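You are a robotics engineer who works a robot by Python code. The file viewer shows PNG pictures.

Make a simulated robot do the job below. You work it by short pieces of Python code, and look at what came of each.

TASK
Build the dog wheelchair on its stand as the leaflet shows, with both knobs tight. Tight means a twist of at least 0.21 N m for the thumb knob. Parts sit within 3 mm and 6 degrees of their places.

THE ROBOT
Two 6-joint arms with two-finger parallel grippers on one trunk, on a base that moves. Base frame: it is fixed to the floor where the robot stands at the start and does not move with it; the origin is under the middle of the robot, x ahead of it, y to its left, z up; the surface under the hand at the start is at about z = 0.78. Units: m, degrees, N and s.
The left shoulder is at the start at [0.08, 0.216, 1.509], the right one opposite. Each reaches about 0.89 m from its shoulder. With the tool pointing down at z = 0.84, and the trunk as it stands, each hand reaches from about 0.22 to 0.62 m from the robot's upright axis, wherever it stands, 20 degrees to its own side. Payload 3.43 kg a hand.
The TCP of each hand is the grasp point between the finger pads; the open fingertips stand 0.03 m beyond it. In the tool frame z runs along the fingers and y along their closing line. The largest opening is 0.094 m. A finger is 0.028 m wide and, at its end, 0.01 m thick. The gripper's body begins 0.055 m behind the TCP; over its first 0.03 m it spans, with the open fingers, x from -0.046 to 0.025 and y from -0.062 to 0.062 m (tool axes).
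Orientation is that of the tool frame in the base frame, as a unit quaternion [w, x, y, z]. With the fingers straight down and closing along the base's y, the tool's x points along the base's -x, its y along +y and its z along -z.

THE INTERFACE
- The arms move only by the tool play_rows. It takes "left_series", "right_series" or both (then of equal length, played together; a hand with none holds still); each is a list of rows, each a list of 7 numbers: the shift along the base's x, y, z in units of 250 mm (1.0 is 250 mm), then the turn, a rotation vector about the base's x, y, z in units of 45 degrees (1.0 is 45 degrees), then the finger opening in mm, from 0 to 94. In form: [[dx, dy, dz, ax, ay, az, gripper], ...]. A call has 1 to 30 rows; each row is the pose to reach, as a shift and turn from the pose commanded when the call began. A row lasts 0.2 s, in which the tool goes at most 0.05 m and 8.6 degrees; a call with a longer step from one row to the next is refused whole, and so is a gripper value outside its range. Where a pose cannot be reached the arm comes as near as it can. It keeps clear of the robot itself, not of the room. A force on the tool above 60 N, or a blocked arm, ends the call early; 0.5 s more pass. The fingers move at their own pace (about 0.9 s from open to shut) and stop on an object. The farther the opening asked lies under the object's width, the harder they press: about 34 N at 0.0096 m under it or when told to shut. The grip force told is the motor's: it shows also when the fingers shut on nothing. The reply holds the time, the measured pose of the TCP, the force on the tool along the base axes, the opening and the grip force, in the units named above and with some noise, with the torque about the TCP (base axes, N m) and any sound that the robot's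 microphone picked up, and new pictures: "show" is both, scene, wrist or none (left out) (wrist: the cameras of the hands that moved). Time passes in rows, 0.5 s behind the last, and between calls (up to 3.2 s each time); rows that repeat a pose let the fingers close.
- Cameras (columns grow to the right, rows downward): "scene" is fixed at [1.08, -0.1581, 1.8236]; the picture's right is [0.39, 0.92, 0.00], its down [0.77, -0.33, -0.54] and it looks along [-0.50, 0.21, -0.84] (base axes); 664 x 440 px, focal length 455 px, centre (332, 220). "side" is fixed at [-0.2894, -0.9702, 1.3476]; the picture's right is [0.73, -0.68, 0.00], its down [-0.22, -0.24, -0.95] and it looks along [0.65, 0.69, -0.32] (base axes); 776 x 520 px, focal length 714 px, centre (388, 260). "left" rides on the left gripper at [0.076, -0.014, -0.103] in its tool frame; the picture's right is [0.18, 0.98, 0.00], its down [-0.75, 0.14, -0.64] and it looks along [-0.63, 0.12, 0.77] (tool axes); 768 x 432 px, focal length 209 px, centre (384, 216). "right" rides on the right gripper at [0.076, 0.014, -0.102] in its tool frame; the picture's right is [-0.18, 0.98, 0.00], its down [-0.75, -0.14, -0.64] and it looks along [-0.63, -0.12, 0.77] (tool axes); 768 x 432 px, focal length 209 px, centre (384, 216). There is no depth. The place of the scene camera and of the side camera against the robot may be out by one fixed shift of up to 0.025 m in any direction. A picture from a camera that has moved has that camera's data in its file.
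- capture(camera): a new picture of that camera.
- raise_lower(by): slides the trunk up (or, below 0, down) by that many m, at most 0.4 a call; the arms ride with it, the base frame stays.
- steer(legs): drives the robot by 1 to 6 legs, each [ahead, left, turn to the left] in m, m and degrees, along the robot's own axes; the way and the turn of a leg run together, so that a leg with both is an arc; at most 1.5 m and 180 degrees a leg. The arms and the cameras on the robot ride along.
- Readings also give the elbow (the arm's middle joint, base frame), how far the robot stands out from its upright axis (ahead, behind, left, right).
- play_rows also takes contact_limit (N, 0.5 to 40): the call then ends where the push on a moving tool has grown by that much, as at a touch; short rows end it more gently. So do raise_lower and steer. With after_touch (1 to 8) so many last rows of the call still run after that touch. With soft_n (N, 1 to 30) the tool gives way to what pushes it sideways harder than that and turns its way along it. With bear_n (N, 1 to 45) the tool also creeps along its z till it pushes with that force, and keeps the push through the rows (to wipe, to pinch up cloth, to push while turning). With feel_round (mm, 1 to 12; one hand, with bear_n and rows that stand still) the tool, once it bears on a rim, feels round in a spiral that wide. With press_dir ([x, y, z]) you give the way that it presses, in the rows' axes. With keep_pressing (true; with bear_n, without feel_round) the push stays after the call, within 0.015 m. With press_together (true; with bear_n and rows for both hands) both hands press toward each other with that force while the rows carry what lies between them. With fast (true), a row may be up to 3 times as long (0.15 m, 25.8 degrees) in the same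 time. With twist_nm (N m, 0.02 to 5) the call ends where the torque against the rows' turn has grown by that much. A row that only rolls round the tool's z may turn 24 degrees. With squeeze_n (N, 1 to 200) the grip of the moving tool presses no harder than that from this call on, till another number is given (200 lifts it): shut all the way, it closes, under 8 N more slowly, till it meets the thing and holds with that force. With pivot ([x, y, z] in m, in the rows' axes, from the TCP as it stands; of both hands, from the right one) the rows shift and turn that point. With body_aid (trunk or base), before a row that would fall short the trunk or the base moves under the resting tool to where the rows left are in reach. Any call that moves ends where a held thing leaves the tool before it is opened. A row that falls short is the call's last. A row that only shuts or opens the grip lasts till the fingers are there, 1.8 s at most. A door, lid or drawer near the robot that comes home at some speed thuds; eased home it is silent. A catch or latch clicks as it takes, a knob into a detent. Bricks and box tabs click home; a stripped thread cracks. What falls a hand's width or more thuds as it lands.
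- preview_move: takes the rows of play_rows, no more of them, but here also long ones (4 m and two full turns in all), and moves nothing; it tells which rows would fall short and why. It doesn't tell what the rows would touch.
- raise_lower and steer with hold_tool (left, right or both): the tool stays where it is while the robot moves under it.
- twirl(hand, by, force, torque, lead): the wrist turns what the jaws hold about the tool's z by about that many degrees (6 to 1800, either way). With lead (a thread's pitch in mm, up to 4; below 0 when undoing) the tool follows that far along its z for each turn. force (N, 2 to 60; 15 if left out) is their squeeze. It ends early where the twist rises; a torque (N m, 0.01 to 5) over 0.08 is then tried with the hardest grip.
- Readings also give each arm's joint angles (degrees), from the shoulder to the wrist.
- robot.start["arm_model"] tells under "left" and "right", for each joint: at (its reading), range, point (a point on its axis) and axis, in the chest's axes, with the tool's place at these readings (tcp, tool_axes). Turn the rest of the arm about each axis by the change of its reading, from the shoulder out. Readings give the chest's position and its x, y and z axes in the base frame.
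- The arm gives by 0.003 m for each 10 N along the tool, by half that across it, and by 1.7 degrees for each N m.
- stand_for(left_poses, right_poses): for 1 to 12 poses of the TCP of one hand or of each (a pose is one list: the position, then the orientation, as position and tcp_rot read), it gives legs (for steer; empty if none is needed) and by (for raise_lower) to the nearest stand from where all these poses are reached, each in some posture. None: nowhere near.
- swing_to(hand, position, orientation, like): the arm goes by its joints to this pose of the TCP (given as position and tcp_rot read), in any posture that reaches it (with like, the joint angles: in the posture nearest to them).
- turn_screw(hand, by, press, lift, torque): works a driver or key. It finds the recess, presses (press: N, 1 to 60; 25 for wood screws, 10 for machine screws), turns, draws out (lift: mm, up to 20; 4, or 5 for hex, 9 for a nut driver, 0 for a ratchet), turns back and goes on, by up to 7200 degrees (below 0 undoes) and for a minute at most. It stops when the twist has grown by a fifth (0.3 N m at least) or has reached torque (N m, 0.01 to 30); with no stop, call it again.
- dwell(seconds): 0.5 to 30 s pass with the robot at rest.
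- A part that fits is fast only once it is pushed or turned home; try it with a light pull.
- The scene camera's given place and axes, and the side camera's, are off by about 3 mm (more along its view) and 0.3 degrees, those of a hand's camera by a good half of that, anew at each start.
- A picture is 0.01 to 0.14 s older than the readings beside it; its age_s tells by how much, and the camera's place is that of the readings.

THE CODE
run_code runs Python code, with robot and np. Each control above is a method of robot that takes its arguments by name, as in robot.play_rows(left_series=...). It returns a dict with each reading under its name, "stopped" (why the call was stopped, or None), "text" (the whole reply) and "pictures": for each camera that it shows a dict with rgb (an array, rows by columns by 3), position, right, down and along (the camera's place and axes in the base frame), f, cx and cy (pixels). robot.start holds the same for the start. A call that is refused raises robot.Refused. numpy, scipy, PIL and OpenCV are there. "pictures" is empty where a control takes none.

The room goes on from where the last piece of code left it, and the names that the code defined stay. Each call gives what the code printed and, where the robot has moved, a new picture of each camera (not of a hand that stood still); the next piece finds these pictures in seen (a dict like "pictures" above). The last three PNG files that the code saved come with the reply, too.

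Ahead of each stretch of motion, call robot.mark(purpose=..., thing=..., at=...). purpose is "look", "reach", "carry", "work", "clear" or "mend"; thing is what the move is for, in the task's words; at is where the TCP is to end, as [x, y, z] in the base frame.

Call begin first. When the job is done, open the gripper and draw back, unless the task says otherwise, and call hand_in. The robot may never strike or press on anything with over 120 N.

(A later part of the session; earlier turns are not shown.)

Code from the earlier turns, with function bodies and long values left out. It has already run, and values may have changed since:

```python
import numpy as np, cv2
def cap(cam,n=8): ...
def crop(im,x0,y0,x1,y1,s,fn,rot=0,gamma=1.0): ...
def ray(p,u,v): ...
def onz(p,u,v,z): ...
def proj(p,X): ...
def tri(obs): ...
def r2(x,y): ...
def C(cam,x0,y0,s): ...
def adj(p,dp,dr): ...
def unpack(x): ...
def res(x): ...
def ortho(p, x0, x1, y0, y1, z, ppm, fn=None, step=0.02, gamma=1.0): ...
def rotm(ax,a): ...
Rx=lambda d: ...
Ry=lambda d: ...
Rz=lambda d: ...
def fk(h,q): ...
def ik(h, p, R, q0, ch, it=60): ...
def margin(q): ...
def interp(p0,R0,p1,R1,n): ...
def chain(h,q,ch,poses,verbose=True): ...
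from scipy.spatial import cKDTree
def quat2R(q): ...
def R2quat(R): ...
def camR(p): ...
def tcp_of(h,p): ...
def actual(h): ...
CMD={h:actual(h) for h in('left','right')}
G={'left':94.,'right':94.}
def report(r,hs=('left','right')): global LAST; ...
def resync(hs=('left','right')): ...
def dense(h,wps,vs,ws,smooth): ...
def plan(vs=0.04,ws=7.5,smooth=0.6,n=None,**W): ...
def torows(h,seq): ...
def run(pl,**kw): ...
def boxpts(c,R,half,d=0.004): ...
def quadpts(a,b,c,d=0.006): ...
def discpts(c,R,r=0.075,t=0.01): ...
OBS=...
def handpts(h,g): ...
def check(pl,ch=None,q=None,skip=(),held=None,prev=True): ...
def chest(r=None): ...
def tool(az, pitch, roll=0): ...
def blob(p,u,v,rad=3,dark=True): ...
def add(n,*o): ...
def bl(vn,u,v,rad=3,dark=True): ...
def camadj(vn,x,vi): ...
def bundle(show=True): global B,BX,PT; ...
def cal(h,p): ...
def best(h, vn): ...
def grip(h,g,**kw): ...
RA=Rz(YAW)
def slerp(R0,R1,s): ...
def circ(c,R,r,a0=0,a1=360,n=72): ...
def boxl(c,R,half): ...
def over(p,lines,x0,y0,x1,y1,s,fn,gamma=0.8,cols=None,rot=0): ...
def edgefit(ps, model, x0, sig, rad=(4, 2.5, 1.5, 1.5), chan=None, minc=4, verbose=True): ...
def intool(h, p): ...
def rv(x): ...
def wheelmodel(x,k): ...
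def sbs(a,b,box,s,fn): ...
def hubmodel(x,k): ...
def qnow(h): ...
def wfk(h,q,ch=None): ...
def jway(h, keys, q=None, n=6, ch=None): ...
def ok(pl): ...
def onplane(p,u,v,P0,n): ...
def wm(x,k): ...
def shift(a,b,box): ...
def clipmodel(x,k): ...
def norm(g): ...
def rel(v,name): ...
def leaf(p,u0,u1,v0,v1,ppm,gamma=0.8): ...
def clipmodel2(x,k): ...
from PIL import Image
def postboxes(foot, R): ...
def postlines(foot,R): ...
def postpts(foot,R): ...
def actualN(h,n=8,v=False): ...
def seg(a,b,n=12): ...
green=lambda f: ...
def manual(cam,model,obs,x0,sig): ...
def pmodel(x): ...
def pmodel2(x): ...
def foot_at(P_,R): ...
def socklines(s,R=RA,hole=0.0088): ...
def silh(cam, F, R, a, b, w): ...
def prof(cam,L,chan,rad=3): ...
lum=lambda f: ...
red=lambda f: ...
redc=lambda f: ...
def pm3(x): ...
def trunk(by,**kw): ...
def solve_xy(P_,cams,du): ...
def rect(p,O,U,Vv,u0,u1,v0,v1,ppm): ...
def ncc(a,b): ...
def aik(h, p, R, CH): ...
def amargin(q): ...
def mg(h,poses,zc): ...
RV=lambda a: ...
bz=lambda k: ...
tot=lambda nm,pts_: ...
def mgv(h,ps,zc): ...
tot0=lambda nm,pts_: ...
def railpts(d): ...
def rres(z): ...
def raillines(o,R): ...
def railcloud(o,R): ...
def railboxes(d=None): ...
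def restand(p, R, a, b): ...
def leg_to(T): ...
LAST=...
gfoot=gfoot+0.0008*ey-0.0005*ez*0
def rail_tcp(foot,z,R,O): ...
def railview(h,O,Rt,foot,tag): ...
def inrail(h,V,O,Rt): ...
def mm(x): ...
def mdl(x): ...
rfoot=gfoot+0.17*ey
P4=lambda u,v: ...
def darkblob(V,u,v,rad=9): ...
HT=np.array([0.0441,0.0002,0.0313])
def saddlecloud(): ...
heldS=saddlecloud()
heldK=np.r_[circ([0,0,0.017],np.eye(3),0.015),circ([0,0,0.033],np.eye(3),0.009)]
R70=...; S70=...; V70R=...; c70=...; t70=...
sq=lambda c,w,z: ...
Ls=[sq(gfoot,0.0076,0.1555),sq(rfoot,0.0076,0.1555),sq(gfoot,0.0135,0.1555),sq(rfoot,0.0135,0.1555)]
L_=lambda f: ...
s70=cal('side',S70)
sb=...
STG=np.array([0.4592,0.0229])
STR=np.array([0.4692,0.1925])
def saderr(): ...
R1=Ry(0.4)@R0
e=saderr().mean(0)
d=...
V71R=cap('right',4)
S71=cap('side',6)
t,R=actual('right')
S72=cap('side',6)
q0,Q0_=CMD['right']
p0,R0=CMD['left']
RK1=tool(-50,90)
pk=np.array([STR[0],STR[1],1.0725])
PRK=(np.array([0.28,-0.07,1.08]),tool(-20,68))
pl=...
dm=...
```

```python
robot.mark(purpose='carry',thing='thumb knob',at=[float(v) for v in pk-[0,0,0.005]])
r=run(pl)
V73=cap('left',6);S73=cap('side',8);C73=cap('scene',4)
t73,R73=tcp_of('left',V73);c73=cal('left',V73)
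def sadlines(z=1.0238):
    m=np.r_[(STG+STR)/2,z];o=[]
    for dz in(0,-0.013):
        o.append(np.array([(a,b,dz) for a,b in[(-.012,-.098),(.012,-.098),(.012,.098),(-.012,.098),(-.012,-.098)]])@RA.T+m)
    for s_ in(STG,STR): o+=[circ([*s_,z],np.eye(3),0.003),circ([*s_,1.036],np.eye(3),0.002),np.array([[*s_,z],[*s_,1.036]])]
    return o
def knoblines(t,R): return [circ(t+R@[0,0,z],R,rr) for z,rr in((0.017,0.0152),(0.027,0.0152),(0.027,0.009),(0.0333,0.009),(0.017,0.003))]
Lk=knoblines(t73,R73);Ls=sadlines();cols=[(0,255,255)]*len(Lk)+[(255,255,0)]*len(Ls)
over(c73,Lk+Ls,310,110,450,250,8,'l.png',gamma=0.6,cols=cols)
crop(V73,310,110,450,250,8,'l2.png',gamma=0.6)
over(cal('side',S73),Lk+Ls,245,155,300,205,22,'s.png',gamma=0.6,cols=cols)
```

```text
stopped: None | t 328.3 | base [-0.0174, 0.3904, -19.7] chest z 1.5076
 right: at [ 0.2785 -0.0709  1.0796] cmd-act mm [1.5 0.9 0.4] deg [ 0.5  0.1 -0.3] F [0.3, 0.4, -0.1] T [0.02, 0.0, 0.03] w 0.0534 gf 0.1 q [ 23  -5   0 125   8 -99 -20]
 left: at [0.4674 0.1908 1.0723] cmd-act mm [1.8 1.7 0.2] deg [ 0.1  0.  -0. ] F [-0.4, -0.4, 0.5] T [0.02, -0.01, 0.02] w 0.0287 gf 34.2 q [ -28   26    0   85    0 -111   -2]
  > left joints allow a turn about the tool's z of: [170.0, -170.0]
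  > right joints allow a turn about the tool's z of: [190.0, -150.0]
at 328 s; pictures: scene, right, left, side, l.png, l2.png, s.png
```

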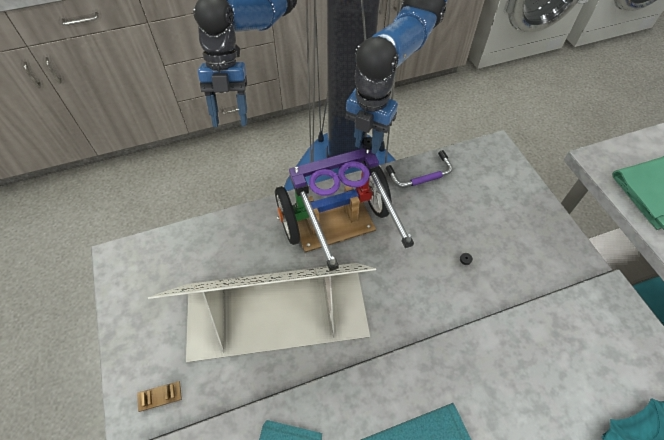

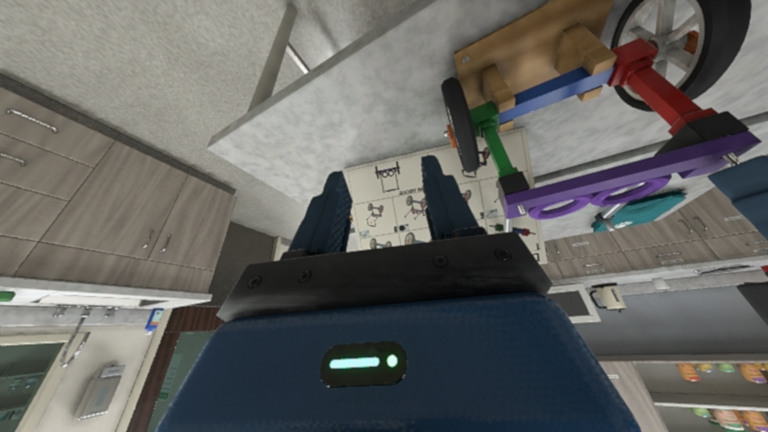

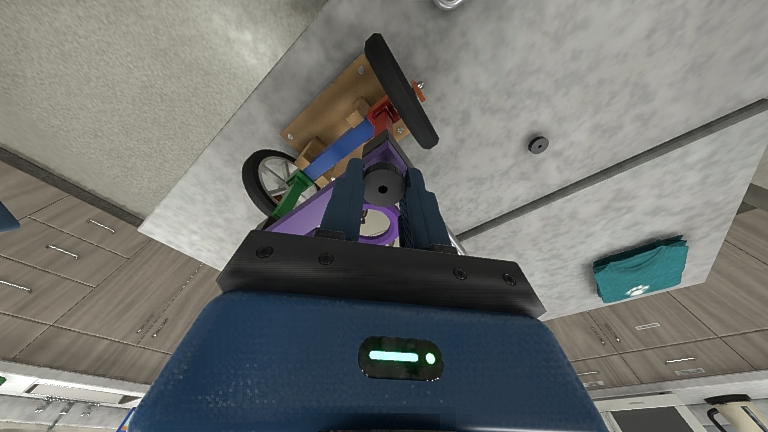

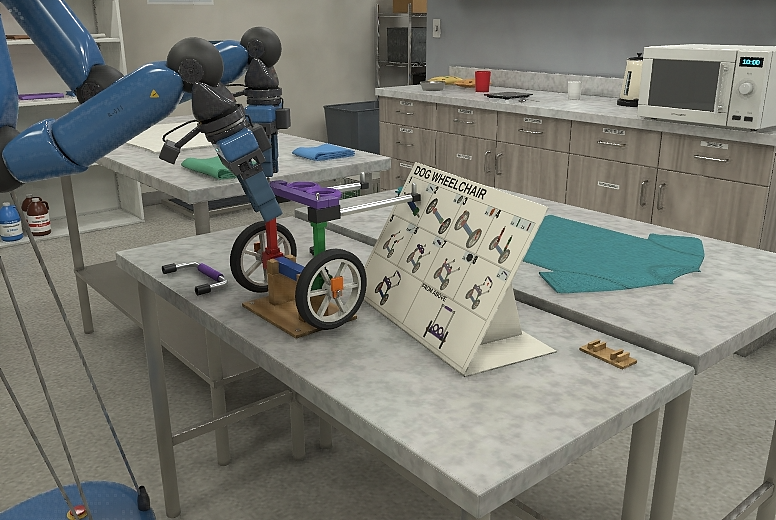

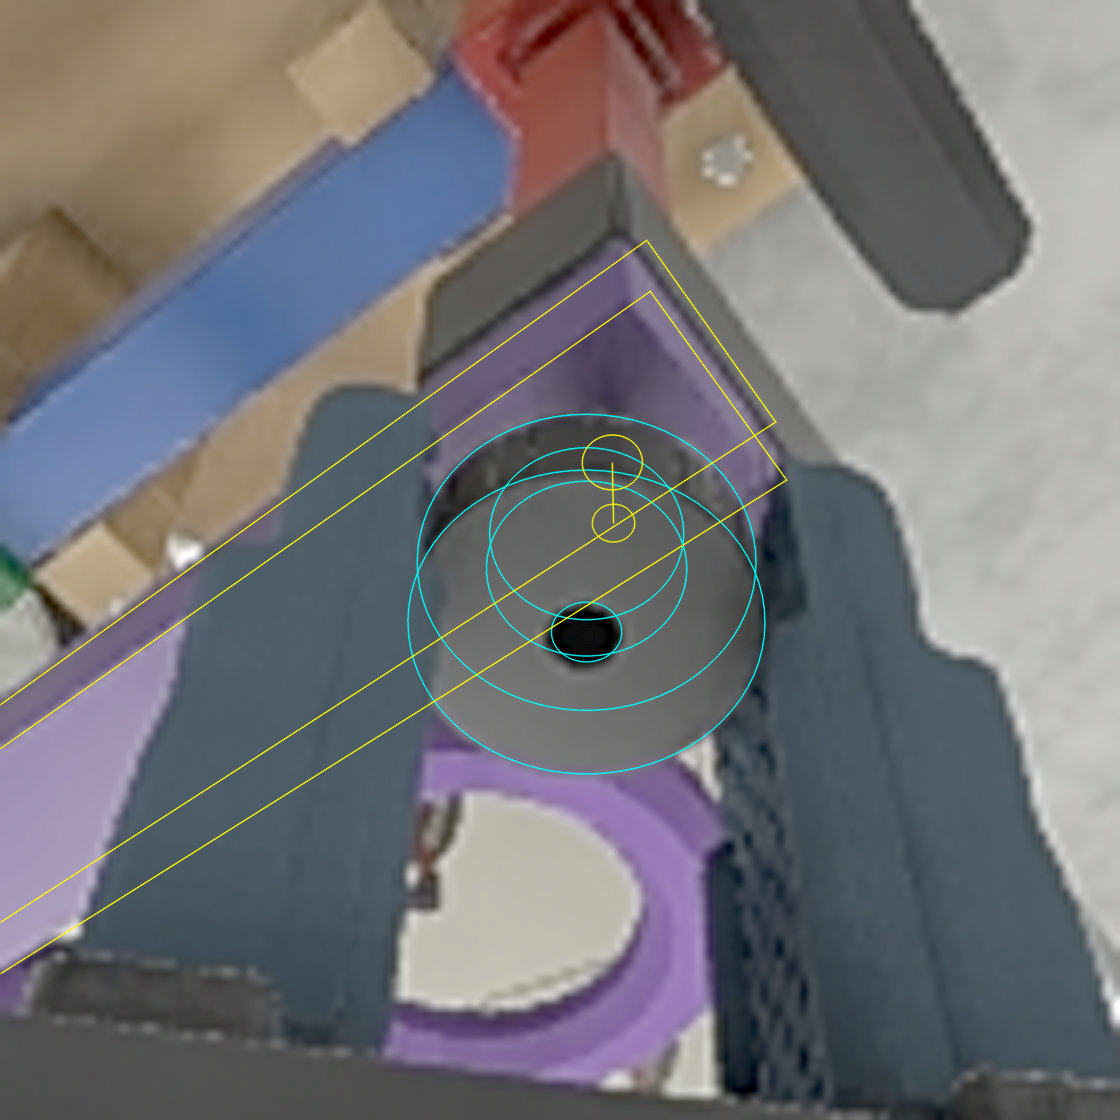

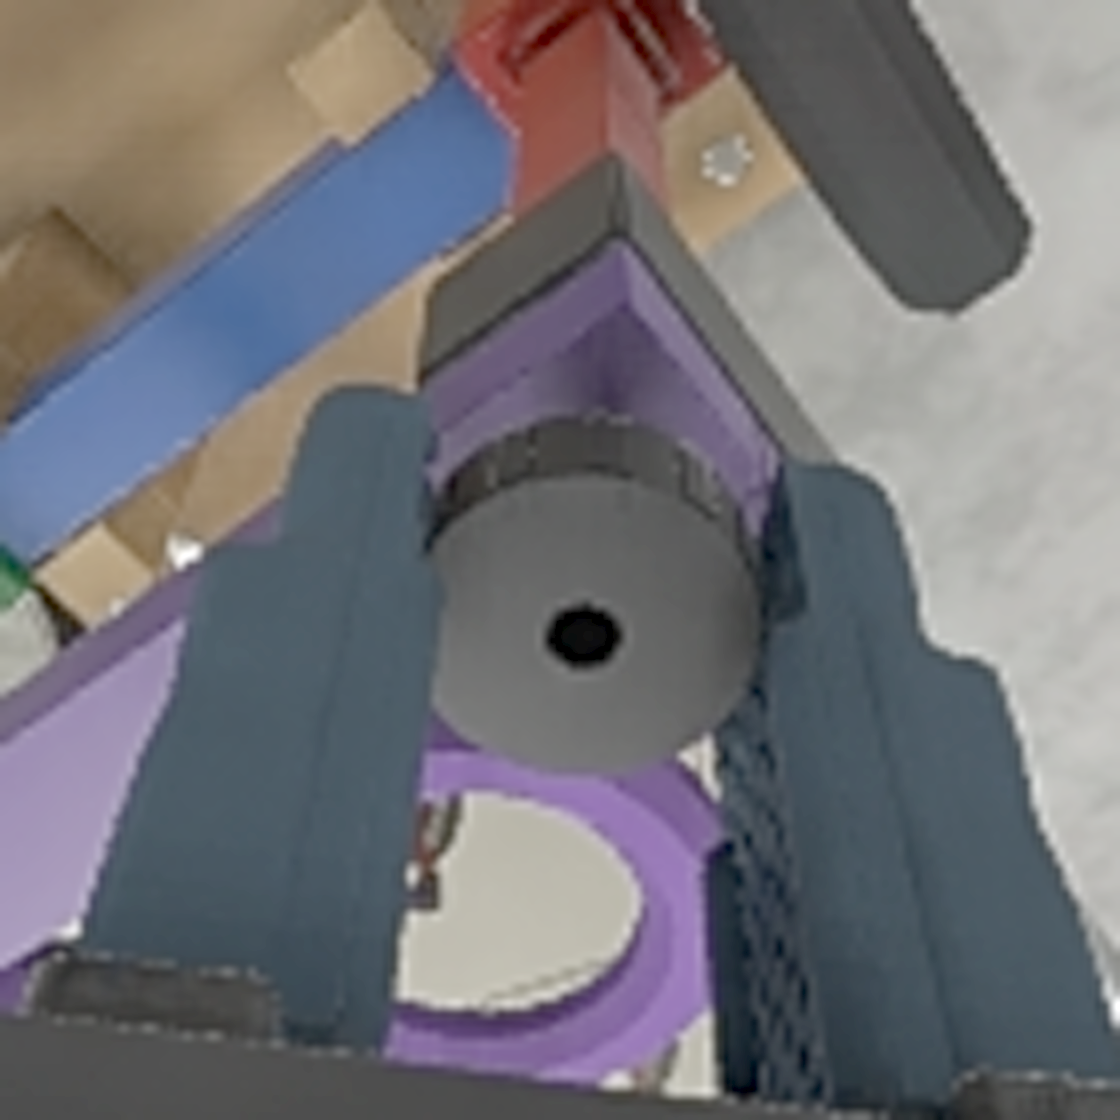

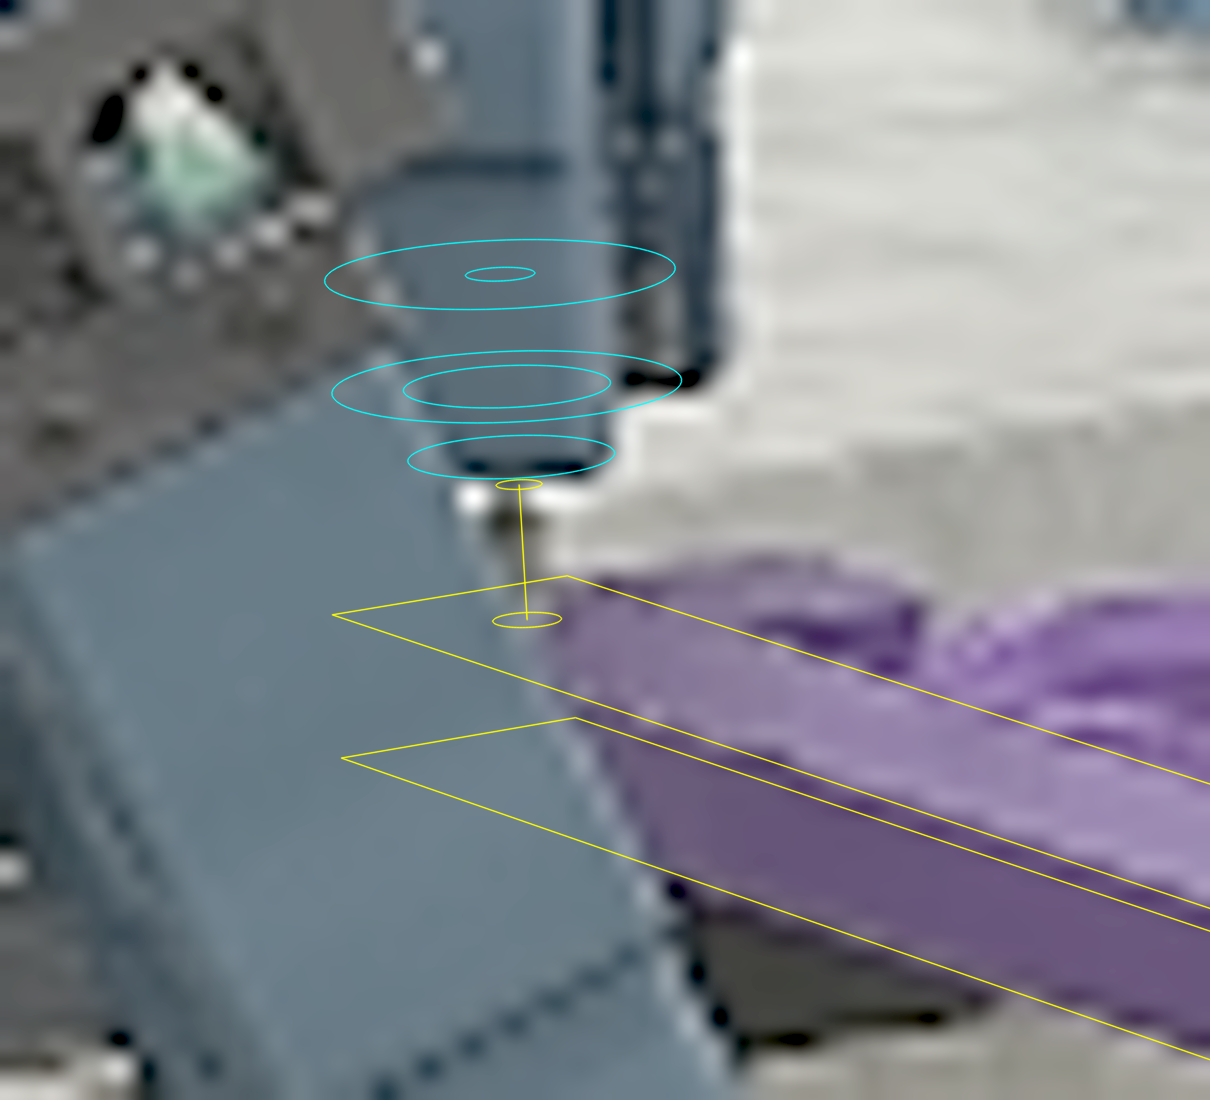

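```python
V73R=cap('right',8);c73R=cal('right',V73R)
over(c73R,Lk+Ls,690,120,768,200,14,'r.png',gamma=0.6,cols=cols)
crop(V73R,690,120,768,200,14,'r2.png',gamma=0.6)
o_=np.array([(627,303),(620,240),(433,440),(0,737),(768,490)])/8+[310,110]
for k_,z in zip(o_[:2],(1.0238,1.0108)): print(onz(c73,*k_,z)-RA@[-0.012,0.013,0])
print(t73+R73@[0,0,0.033])
```

```text
[0.4686 0.1902 1.0238]
[0.4674 0.1905 1.0108]
[0.4674 0.1907 1.0393]
at 328 s; pictures: r.png, r2.png
```

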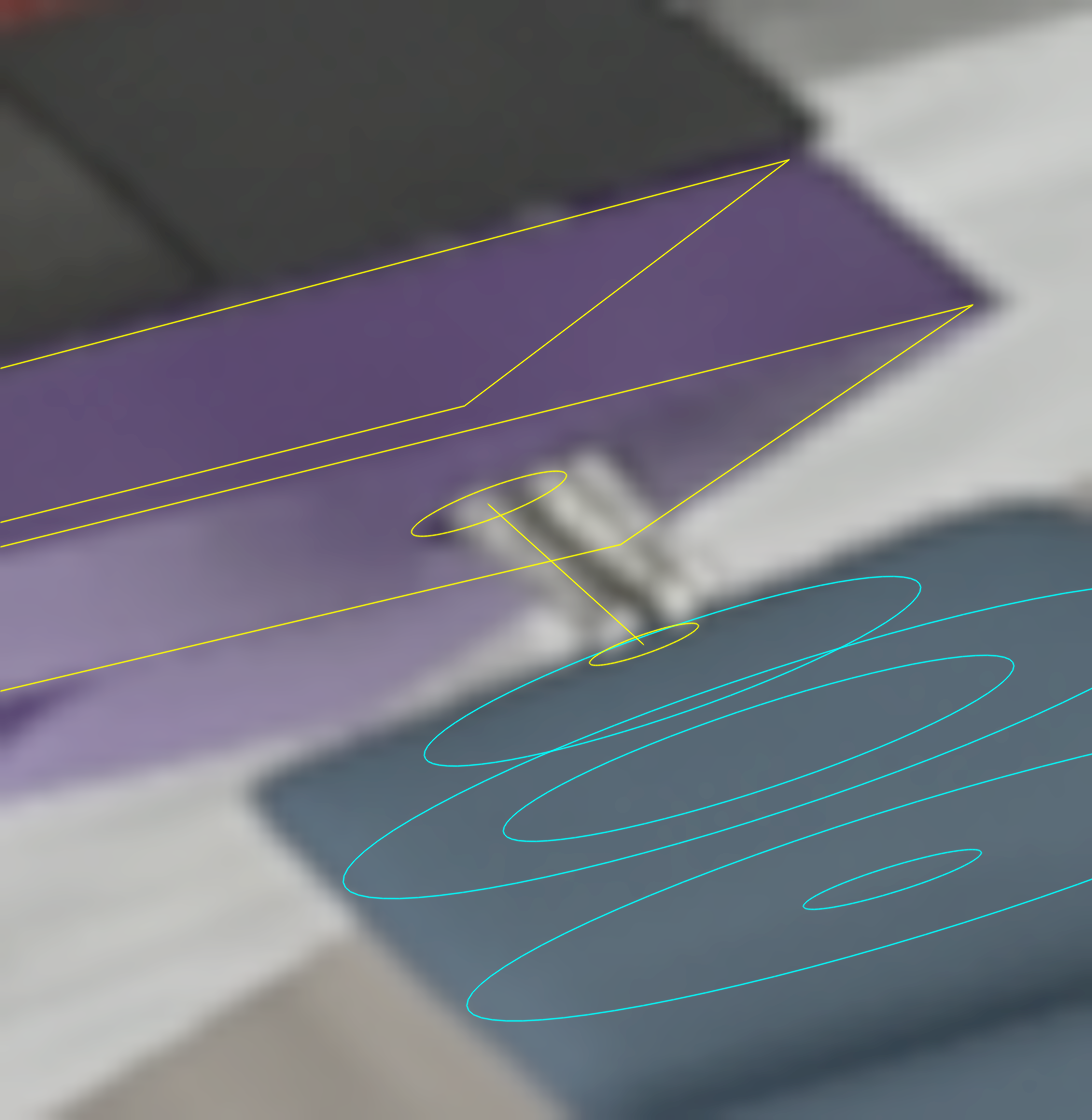

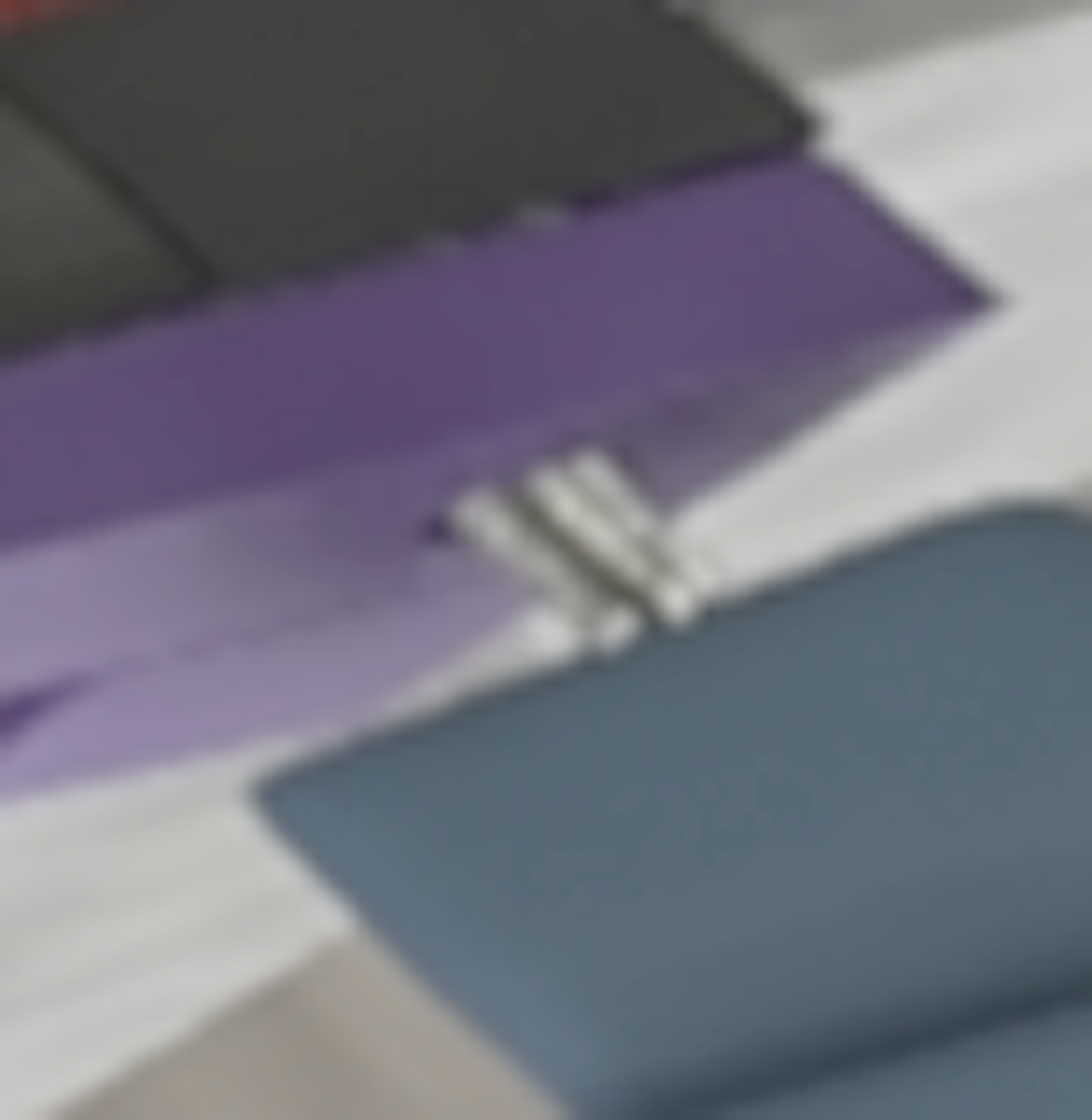

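```python
L=cap('left',3); S=cap('scene',3); D=cap('side',3)
print(type(L), LAST.keys() if isinstance(LAST,dict) else LAST)
import inspect
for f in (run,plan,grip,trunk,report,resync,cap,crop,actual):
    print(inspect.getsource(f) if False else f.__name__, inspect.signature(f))
print(LAST['text'][:1500])
print(CMD, G)
```

```text
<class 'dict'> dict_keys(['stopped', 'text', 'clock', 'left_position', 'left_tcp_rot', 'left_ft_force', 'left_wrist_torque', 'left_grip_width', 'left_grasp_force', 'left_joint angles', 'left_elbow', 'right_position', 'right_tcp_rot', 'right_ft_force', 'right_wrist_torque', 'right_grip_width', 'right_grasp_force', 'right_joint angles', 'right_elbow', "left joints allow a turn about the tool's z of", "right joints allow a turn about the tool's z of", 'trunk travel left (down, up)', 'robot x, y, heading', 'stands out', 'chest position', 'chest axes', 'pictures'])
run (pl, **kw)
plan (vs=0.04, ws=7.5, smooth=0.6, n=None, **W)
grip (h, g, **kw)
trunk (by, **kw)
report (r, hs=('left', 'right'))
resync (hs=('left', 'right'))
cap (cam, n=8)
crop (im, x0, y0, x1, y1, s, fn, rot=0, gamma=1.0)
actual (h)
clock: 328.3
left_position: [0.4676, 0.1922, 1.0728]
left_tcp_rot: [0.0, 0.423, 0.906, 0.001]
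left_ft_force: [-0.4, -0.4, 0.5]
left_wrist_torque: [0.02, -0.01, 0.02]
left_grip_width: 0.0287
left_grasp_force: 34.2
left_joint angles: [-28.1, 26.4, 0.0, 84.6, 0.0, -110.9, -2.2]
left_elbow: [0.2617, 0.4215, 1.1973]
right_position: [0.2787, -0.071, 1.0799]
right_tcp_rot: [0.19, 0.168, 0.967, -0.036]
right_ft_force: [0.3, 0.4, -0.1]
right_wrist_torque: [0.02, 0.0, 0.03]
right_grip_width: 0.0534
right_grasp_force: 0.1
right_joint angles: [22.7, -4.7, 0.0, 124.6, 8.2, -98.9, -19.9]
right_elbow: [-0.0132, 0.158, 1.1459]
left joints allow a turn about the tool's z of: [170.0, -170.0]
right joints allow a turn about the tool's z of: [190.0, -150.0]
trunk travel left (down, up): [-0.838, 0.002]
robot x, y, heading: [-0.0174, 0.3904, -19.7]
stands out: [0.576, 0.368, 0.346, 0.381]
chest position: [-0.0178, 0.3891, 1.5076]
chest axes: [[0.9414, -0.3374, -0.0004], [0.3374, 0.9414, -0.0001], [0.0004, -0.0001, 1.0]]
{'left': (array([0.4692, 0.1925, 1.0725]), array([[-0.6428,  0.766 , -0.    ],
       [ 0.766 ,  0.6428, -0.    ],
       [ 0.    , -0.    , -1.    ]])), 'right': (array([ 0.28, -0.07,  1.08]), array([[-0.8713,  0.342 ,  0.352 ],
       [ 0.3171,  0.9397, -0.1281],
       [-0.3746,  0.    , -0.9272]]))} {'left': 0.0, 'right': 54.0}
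at 328 s; pictures: none, as the robot has not moved
```

```python
from PIL import Image
Image.fromarray(L['rgb']).resize((1536,864),Image.LANCZOS).save('a.png')
Image.fromarray(S['rgb']).resize((1328,880),Image.LANCZOS).save('b.png')
Image.fromarray(D['rgb']).resize((1552,1040),Image.LANCZOS).save('c.png')
print(actual('left'))
```

```text
(array([0.4674, 0.1908, 1.0723]), array([[-0.6435,  0.7655,  0.0004],
       [ 0.7655,  0.6434, -0.0022],
       [-0.0019, -0.0011, -1.    ]]))
at 328 s; pictures: a.png, b.png, c.png
```

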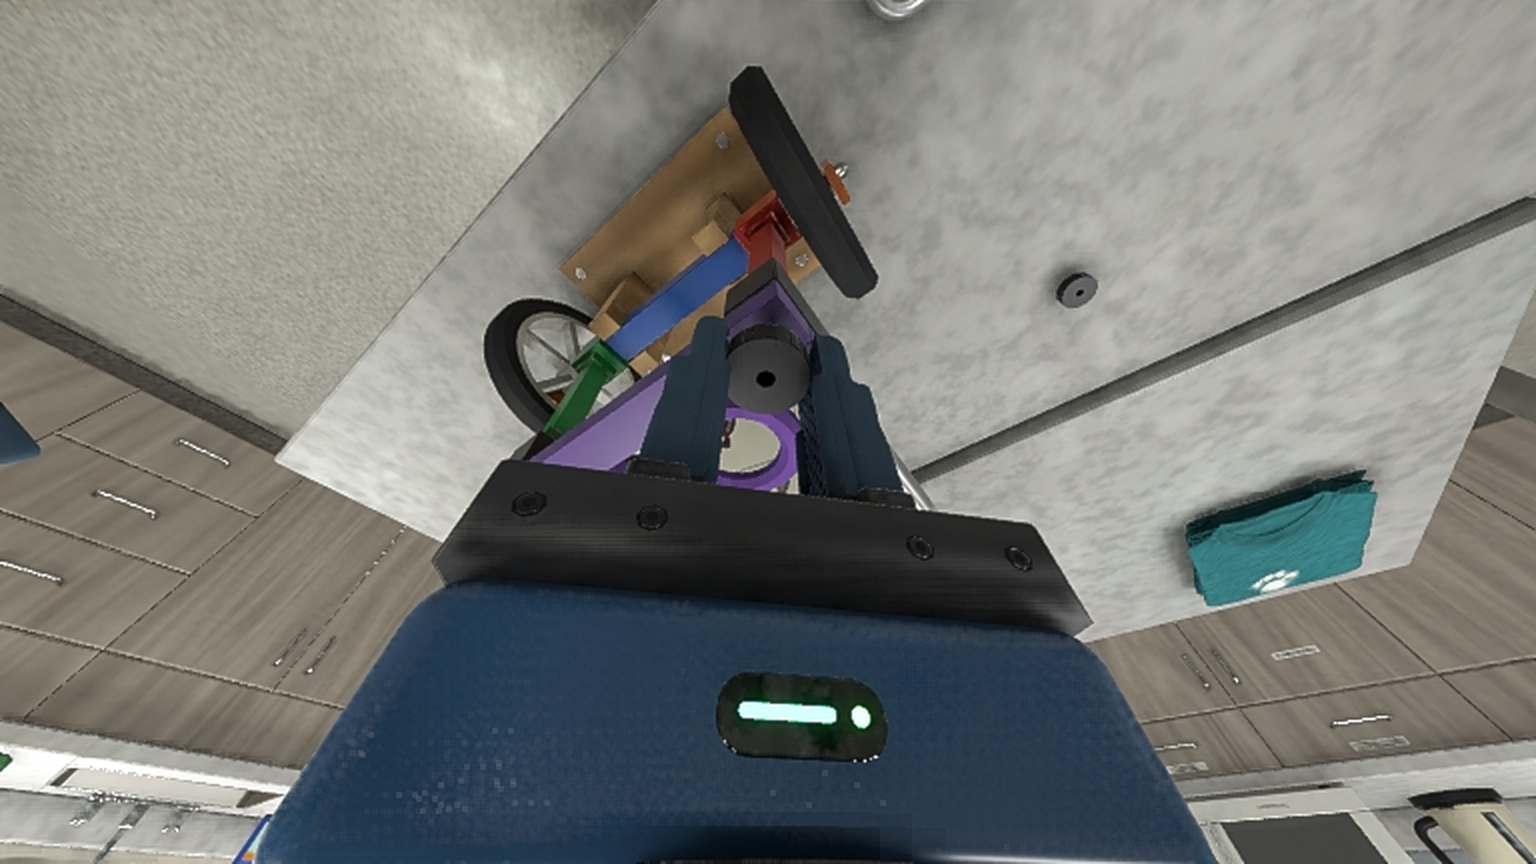

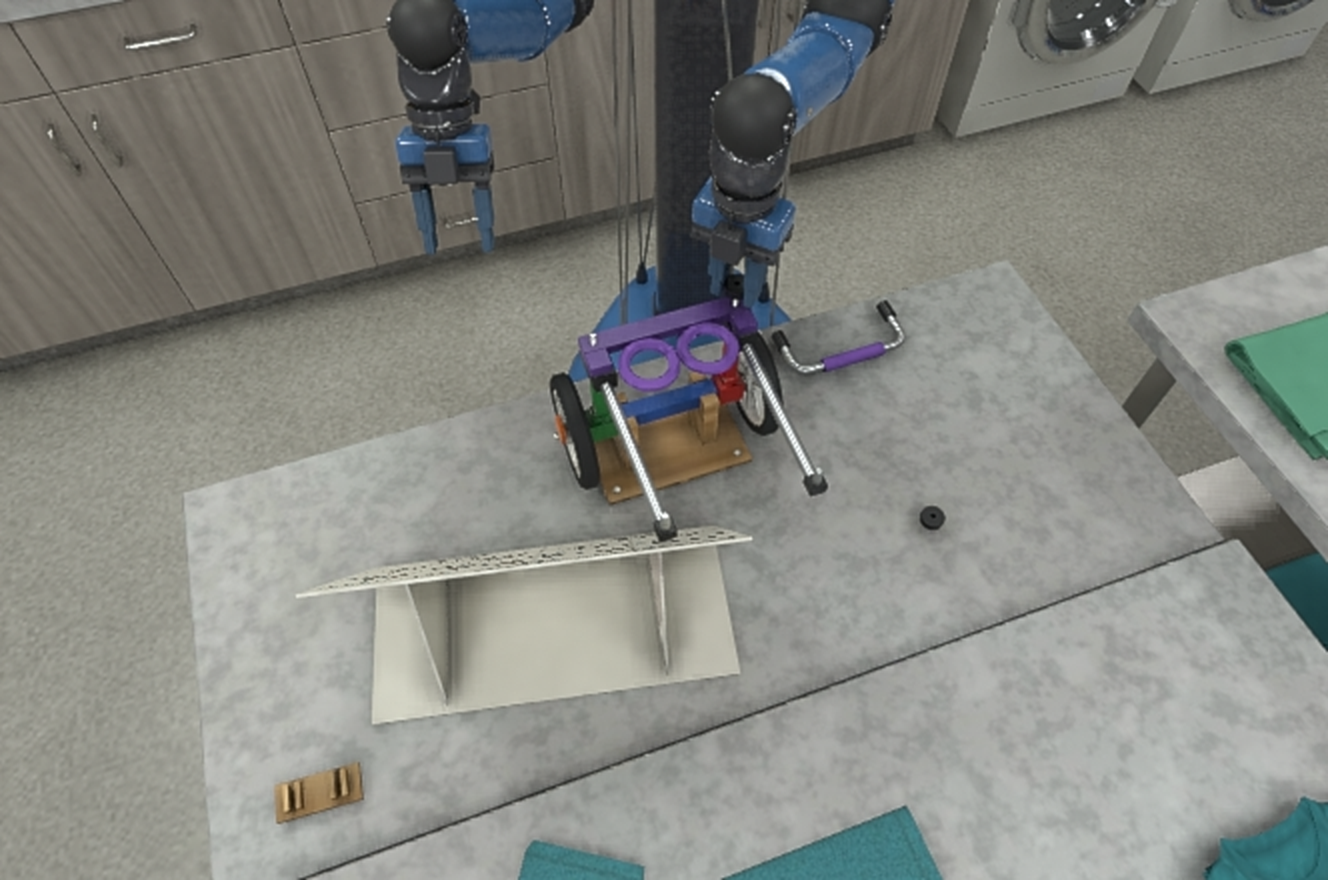

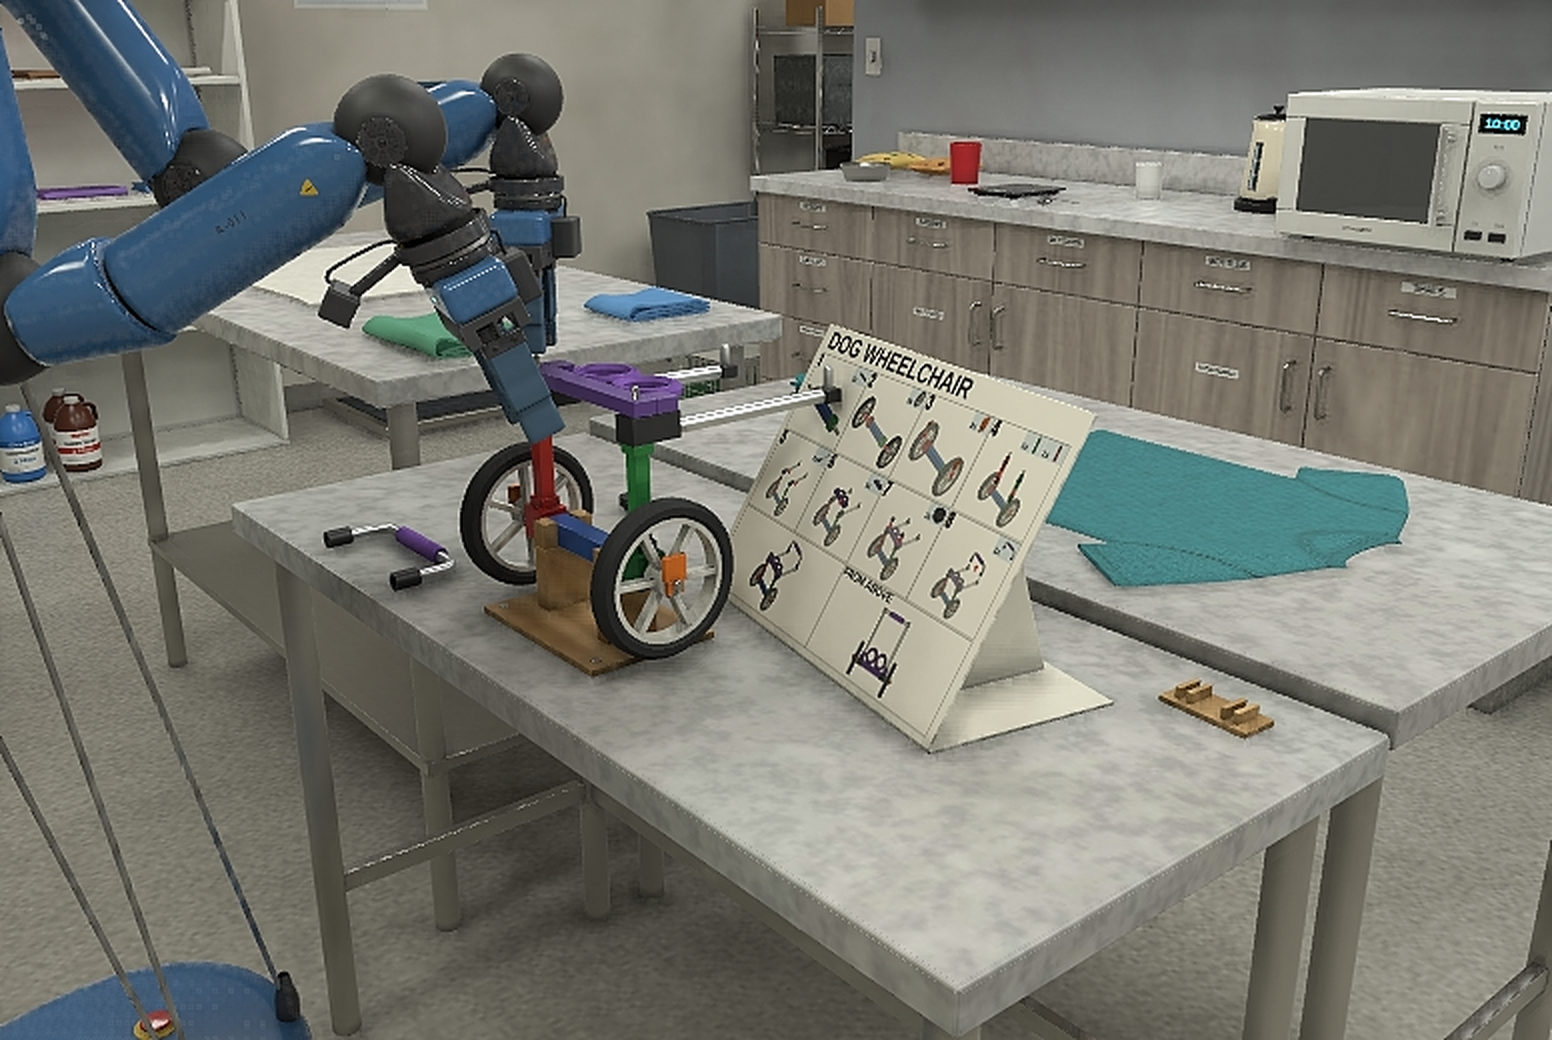

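```python
p,R=CMD['left']
robot.mark(purpose='carry',thing='thumb knob',at=[0.4692,0.1925,1.066])
pl=plan(left=[(p+np.array([0,0,-0.009]),R,0.0)],vs=0.0015,smooth=0.3)
print(len(pl['left']))
r=run(pl,contact_limit=3.5)
print(r['text'][:600])
print(actual('left'))
```

```text
7
stopped: None | t 330.0 | base [-0.0174, 0.3904, -19.7] chest z 1.5076
 left: at [0.4674 0.1917 1.0633] cmd-act mm [1.8 0.8 0.2] deg [0. 0. 0.] F [0.7, 0.6, 0.2] T [0.02, -0.02, 0.01] w 0.0287 gf 34.2 q [ -28   26    0   84    0 -110   -2]
  > left joints allow a turn about the tool's z of: [170.0, -170.0]
clock: 330.0
left_position: [0.4679, 0.1923, 1.064]
left_tcp_rot: [0.0, 0.423, 0.906, 0.001]
left_ft_force: [0.7, 0.6, 0.2]
left_wrist_torque: [0.02, -0.02, 0.01]
left_grip_width: 0.0287
left_grasp_force: 34.2
left_joint angles: [-28.0, 26.0, 0.0, 83.5, 0.0, -109.5, -2.3]
left_elbow: [0.259, 0.4222, 1.1941]
right_position: [0.2785, -0.0711, 1.08]
right_tcp_rot: [0.19, 0.168, 0.967, -0.036]
right_ft_force: [-0.3, -0.7, 0.5]
right_wrist_torque: [0.03, -0.01, -0.02]
right_grip_width: 0.0534
right_grasp_force: 0.1
right_joint angles: [22.7, -4.7, 0.0, 124.6, 8.1, -99.0, -19.8]
right_elbow: [-0.013
(array([0.4674, 0.1917, 1.0633]), array([[-0.6426,  0.7662,  0.0003],
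       [ 0.7662,  0.6426, -0.0002],
       [-0.0003,  0.0002, -1.    ]]))
at 330 s; pictures: scene, left, side
```

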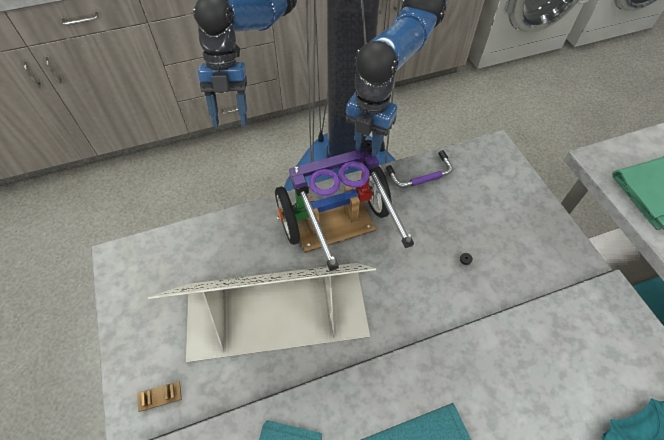

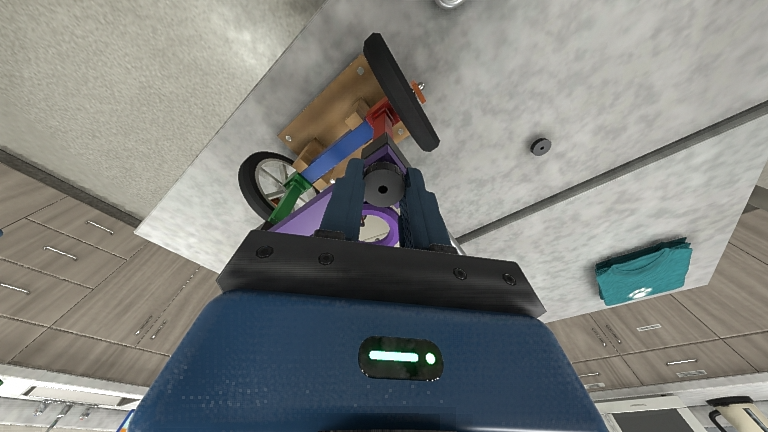

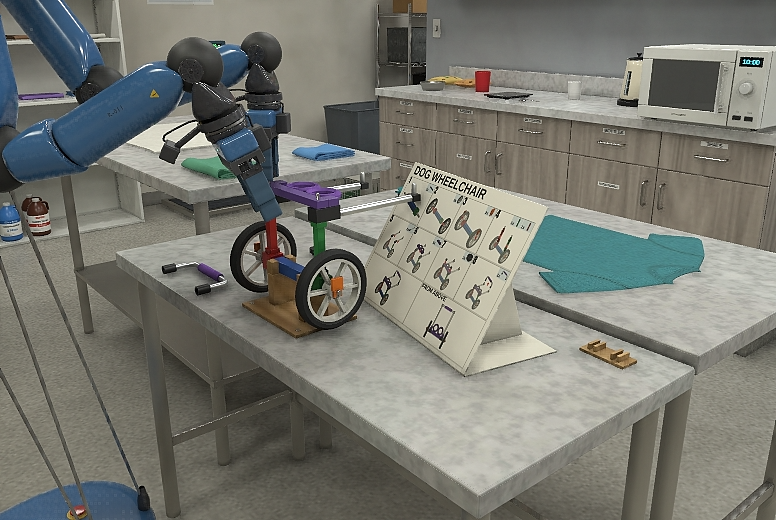

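```python
p,R=CMD['left']
robot.mark(purpose='carry',thing='thumb knob',at=[0.4692,0.1925,1.058])
pl=plan(left=[(p+np.array([0,0,-0.008]),R,0.0)],vs=0.0015,smooth=0.3)
r=run(pl,contact_limit=3.0)
print(actual('left'))
L=cap('left',4); D=cap('side',4); S=cap('scene',4); Rr=cap('right',4)
crop(L,320,110,450,240,7,'a.png',gamma=0.7)
u,v=proj(cal('side',D),np.array([0.4692,0.1925,1.03]))
crop(D,int(u-35),int(v-35),int(u+35),int(v+35),12,'b.png',gamma=0.7)
crop(Rr,690,115,768,205,10,'c.png',gamma=0.7)
```

```text
stopped: stopped in row 5 (left hand): the force on the tool changed by as much as was asked; the commanded pose now lies on the row's line, as far along as the tool got | t 331.6 | base [-0.0174, 0.3904, -19.7] chest z 1.5078
 left: at [0.4689 0.1928 1.0605] cmd-act mm [ 0.3 -0.3 -5. ] deg [ 0.1  0.1 -0. ] F [0.1, 0.4, 0.9] T [-0.05, 0.01, -0.04] w 0.0287 gf 34.3 q [ -28   26    0   83    0 -109   -2]
  > left joints allow a turn about the tool's z of: [170.0, -170.0]
  > stopped in row 5 (left hand): the force on the tool changed by as much as was asked; the commanded pose now lies on the row's line, as far along as the tool got
(array([0.4689, 0.1928, 1.0605]), array([[-0.6433,  0.7656,  0.0009],
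       [ 0.7656,  0.6433, -0.0015],
       [-0.0018, -0.0003, -1.    ]]))
at 332 s; pictures: scene, side, a.png, b.png, c.png
```

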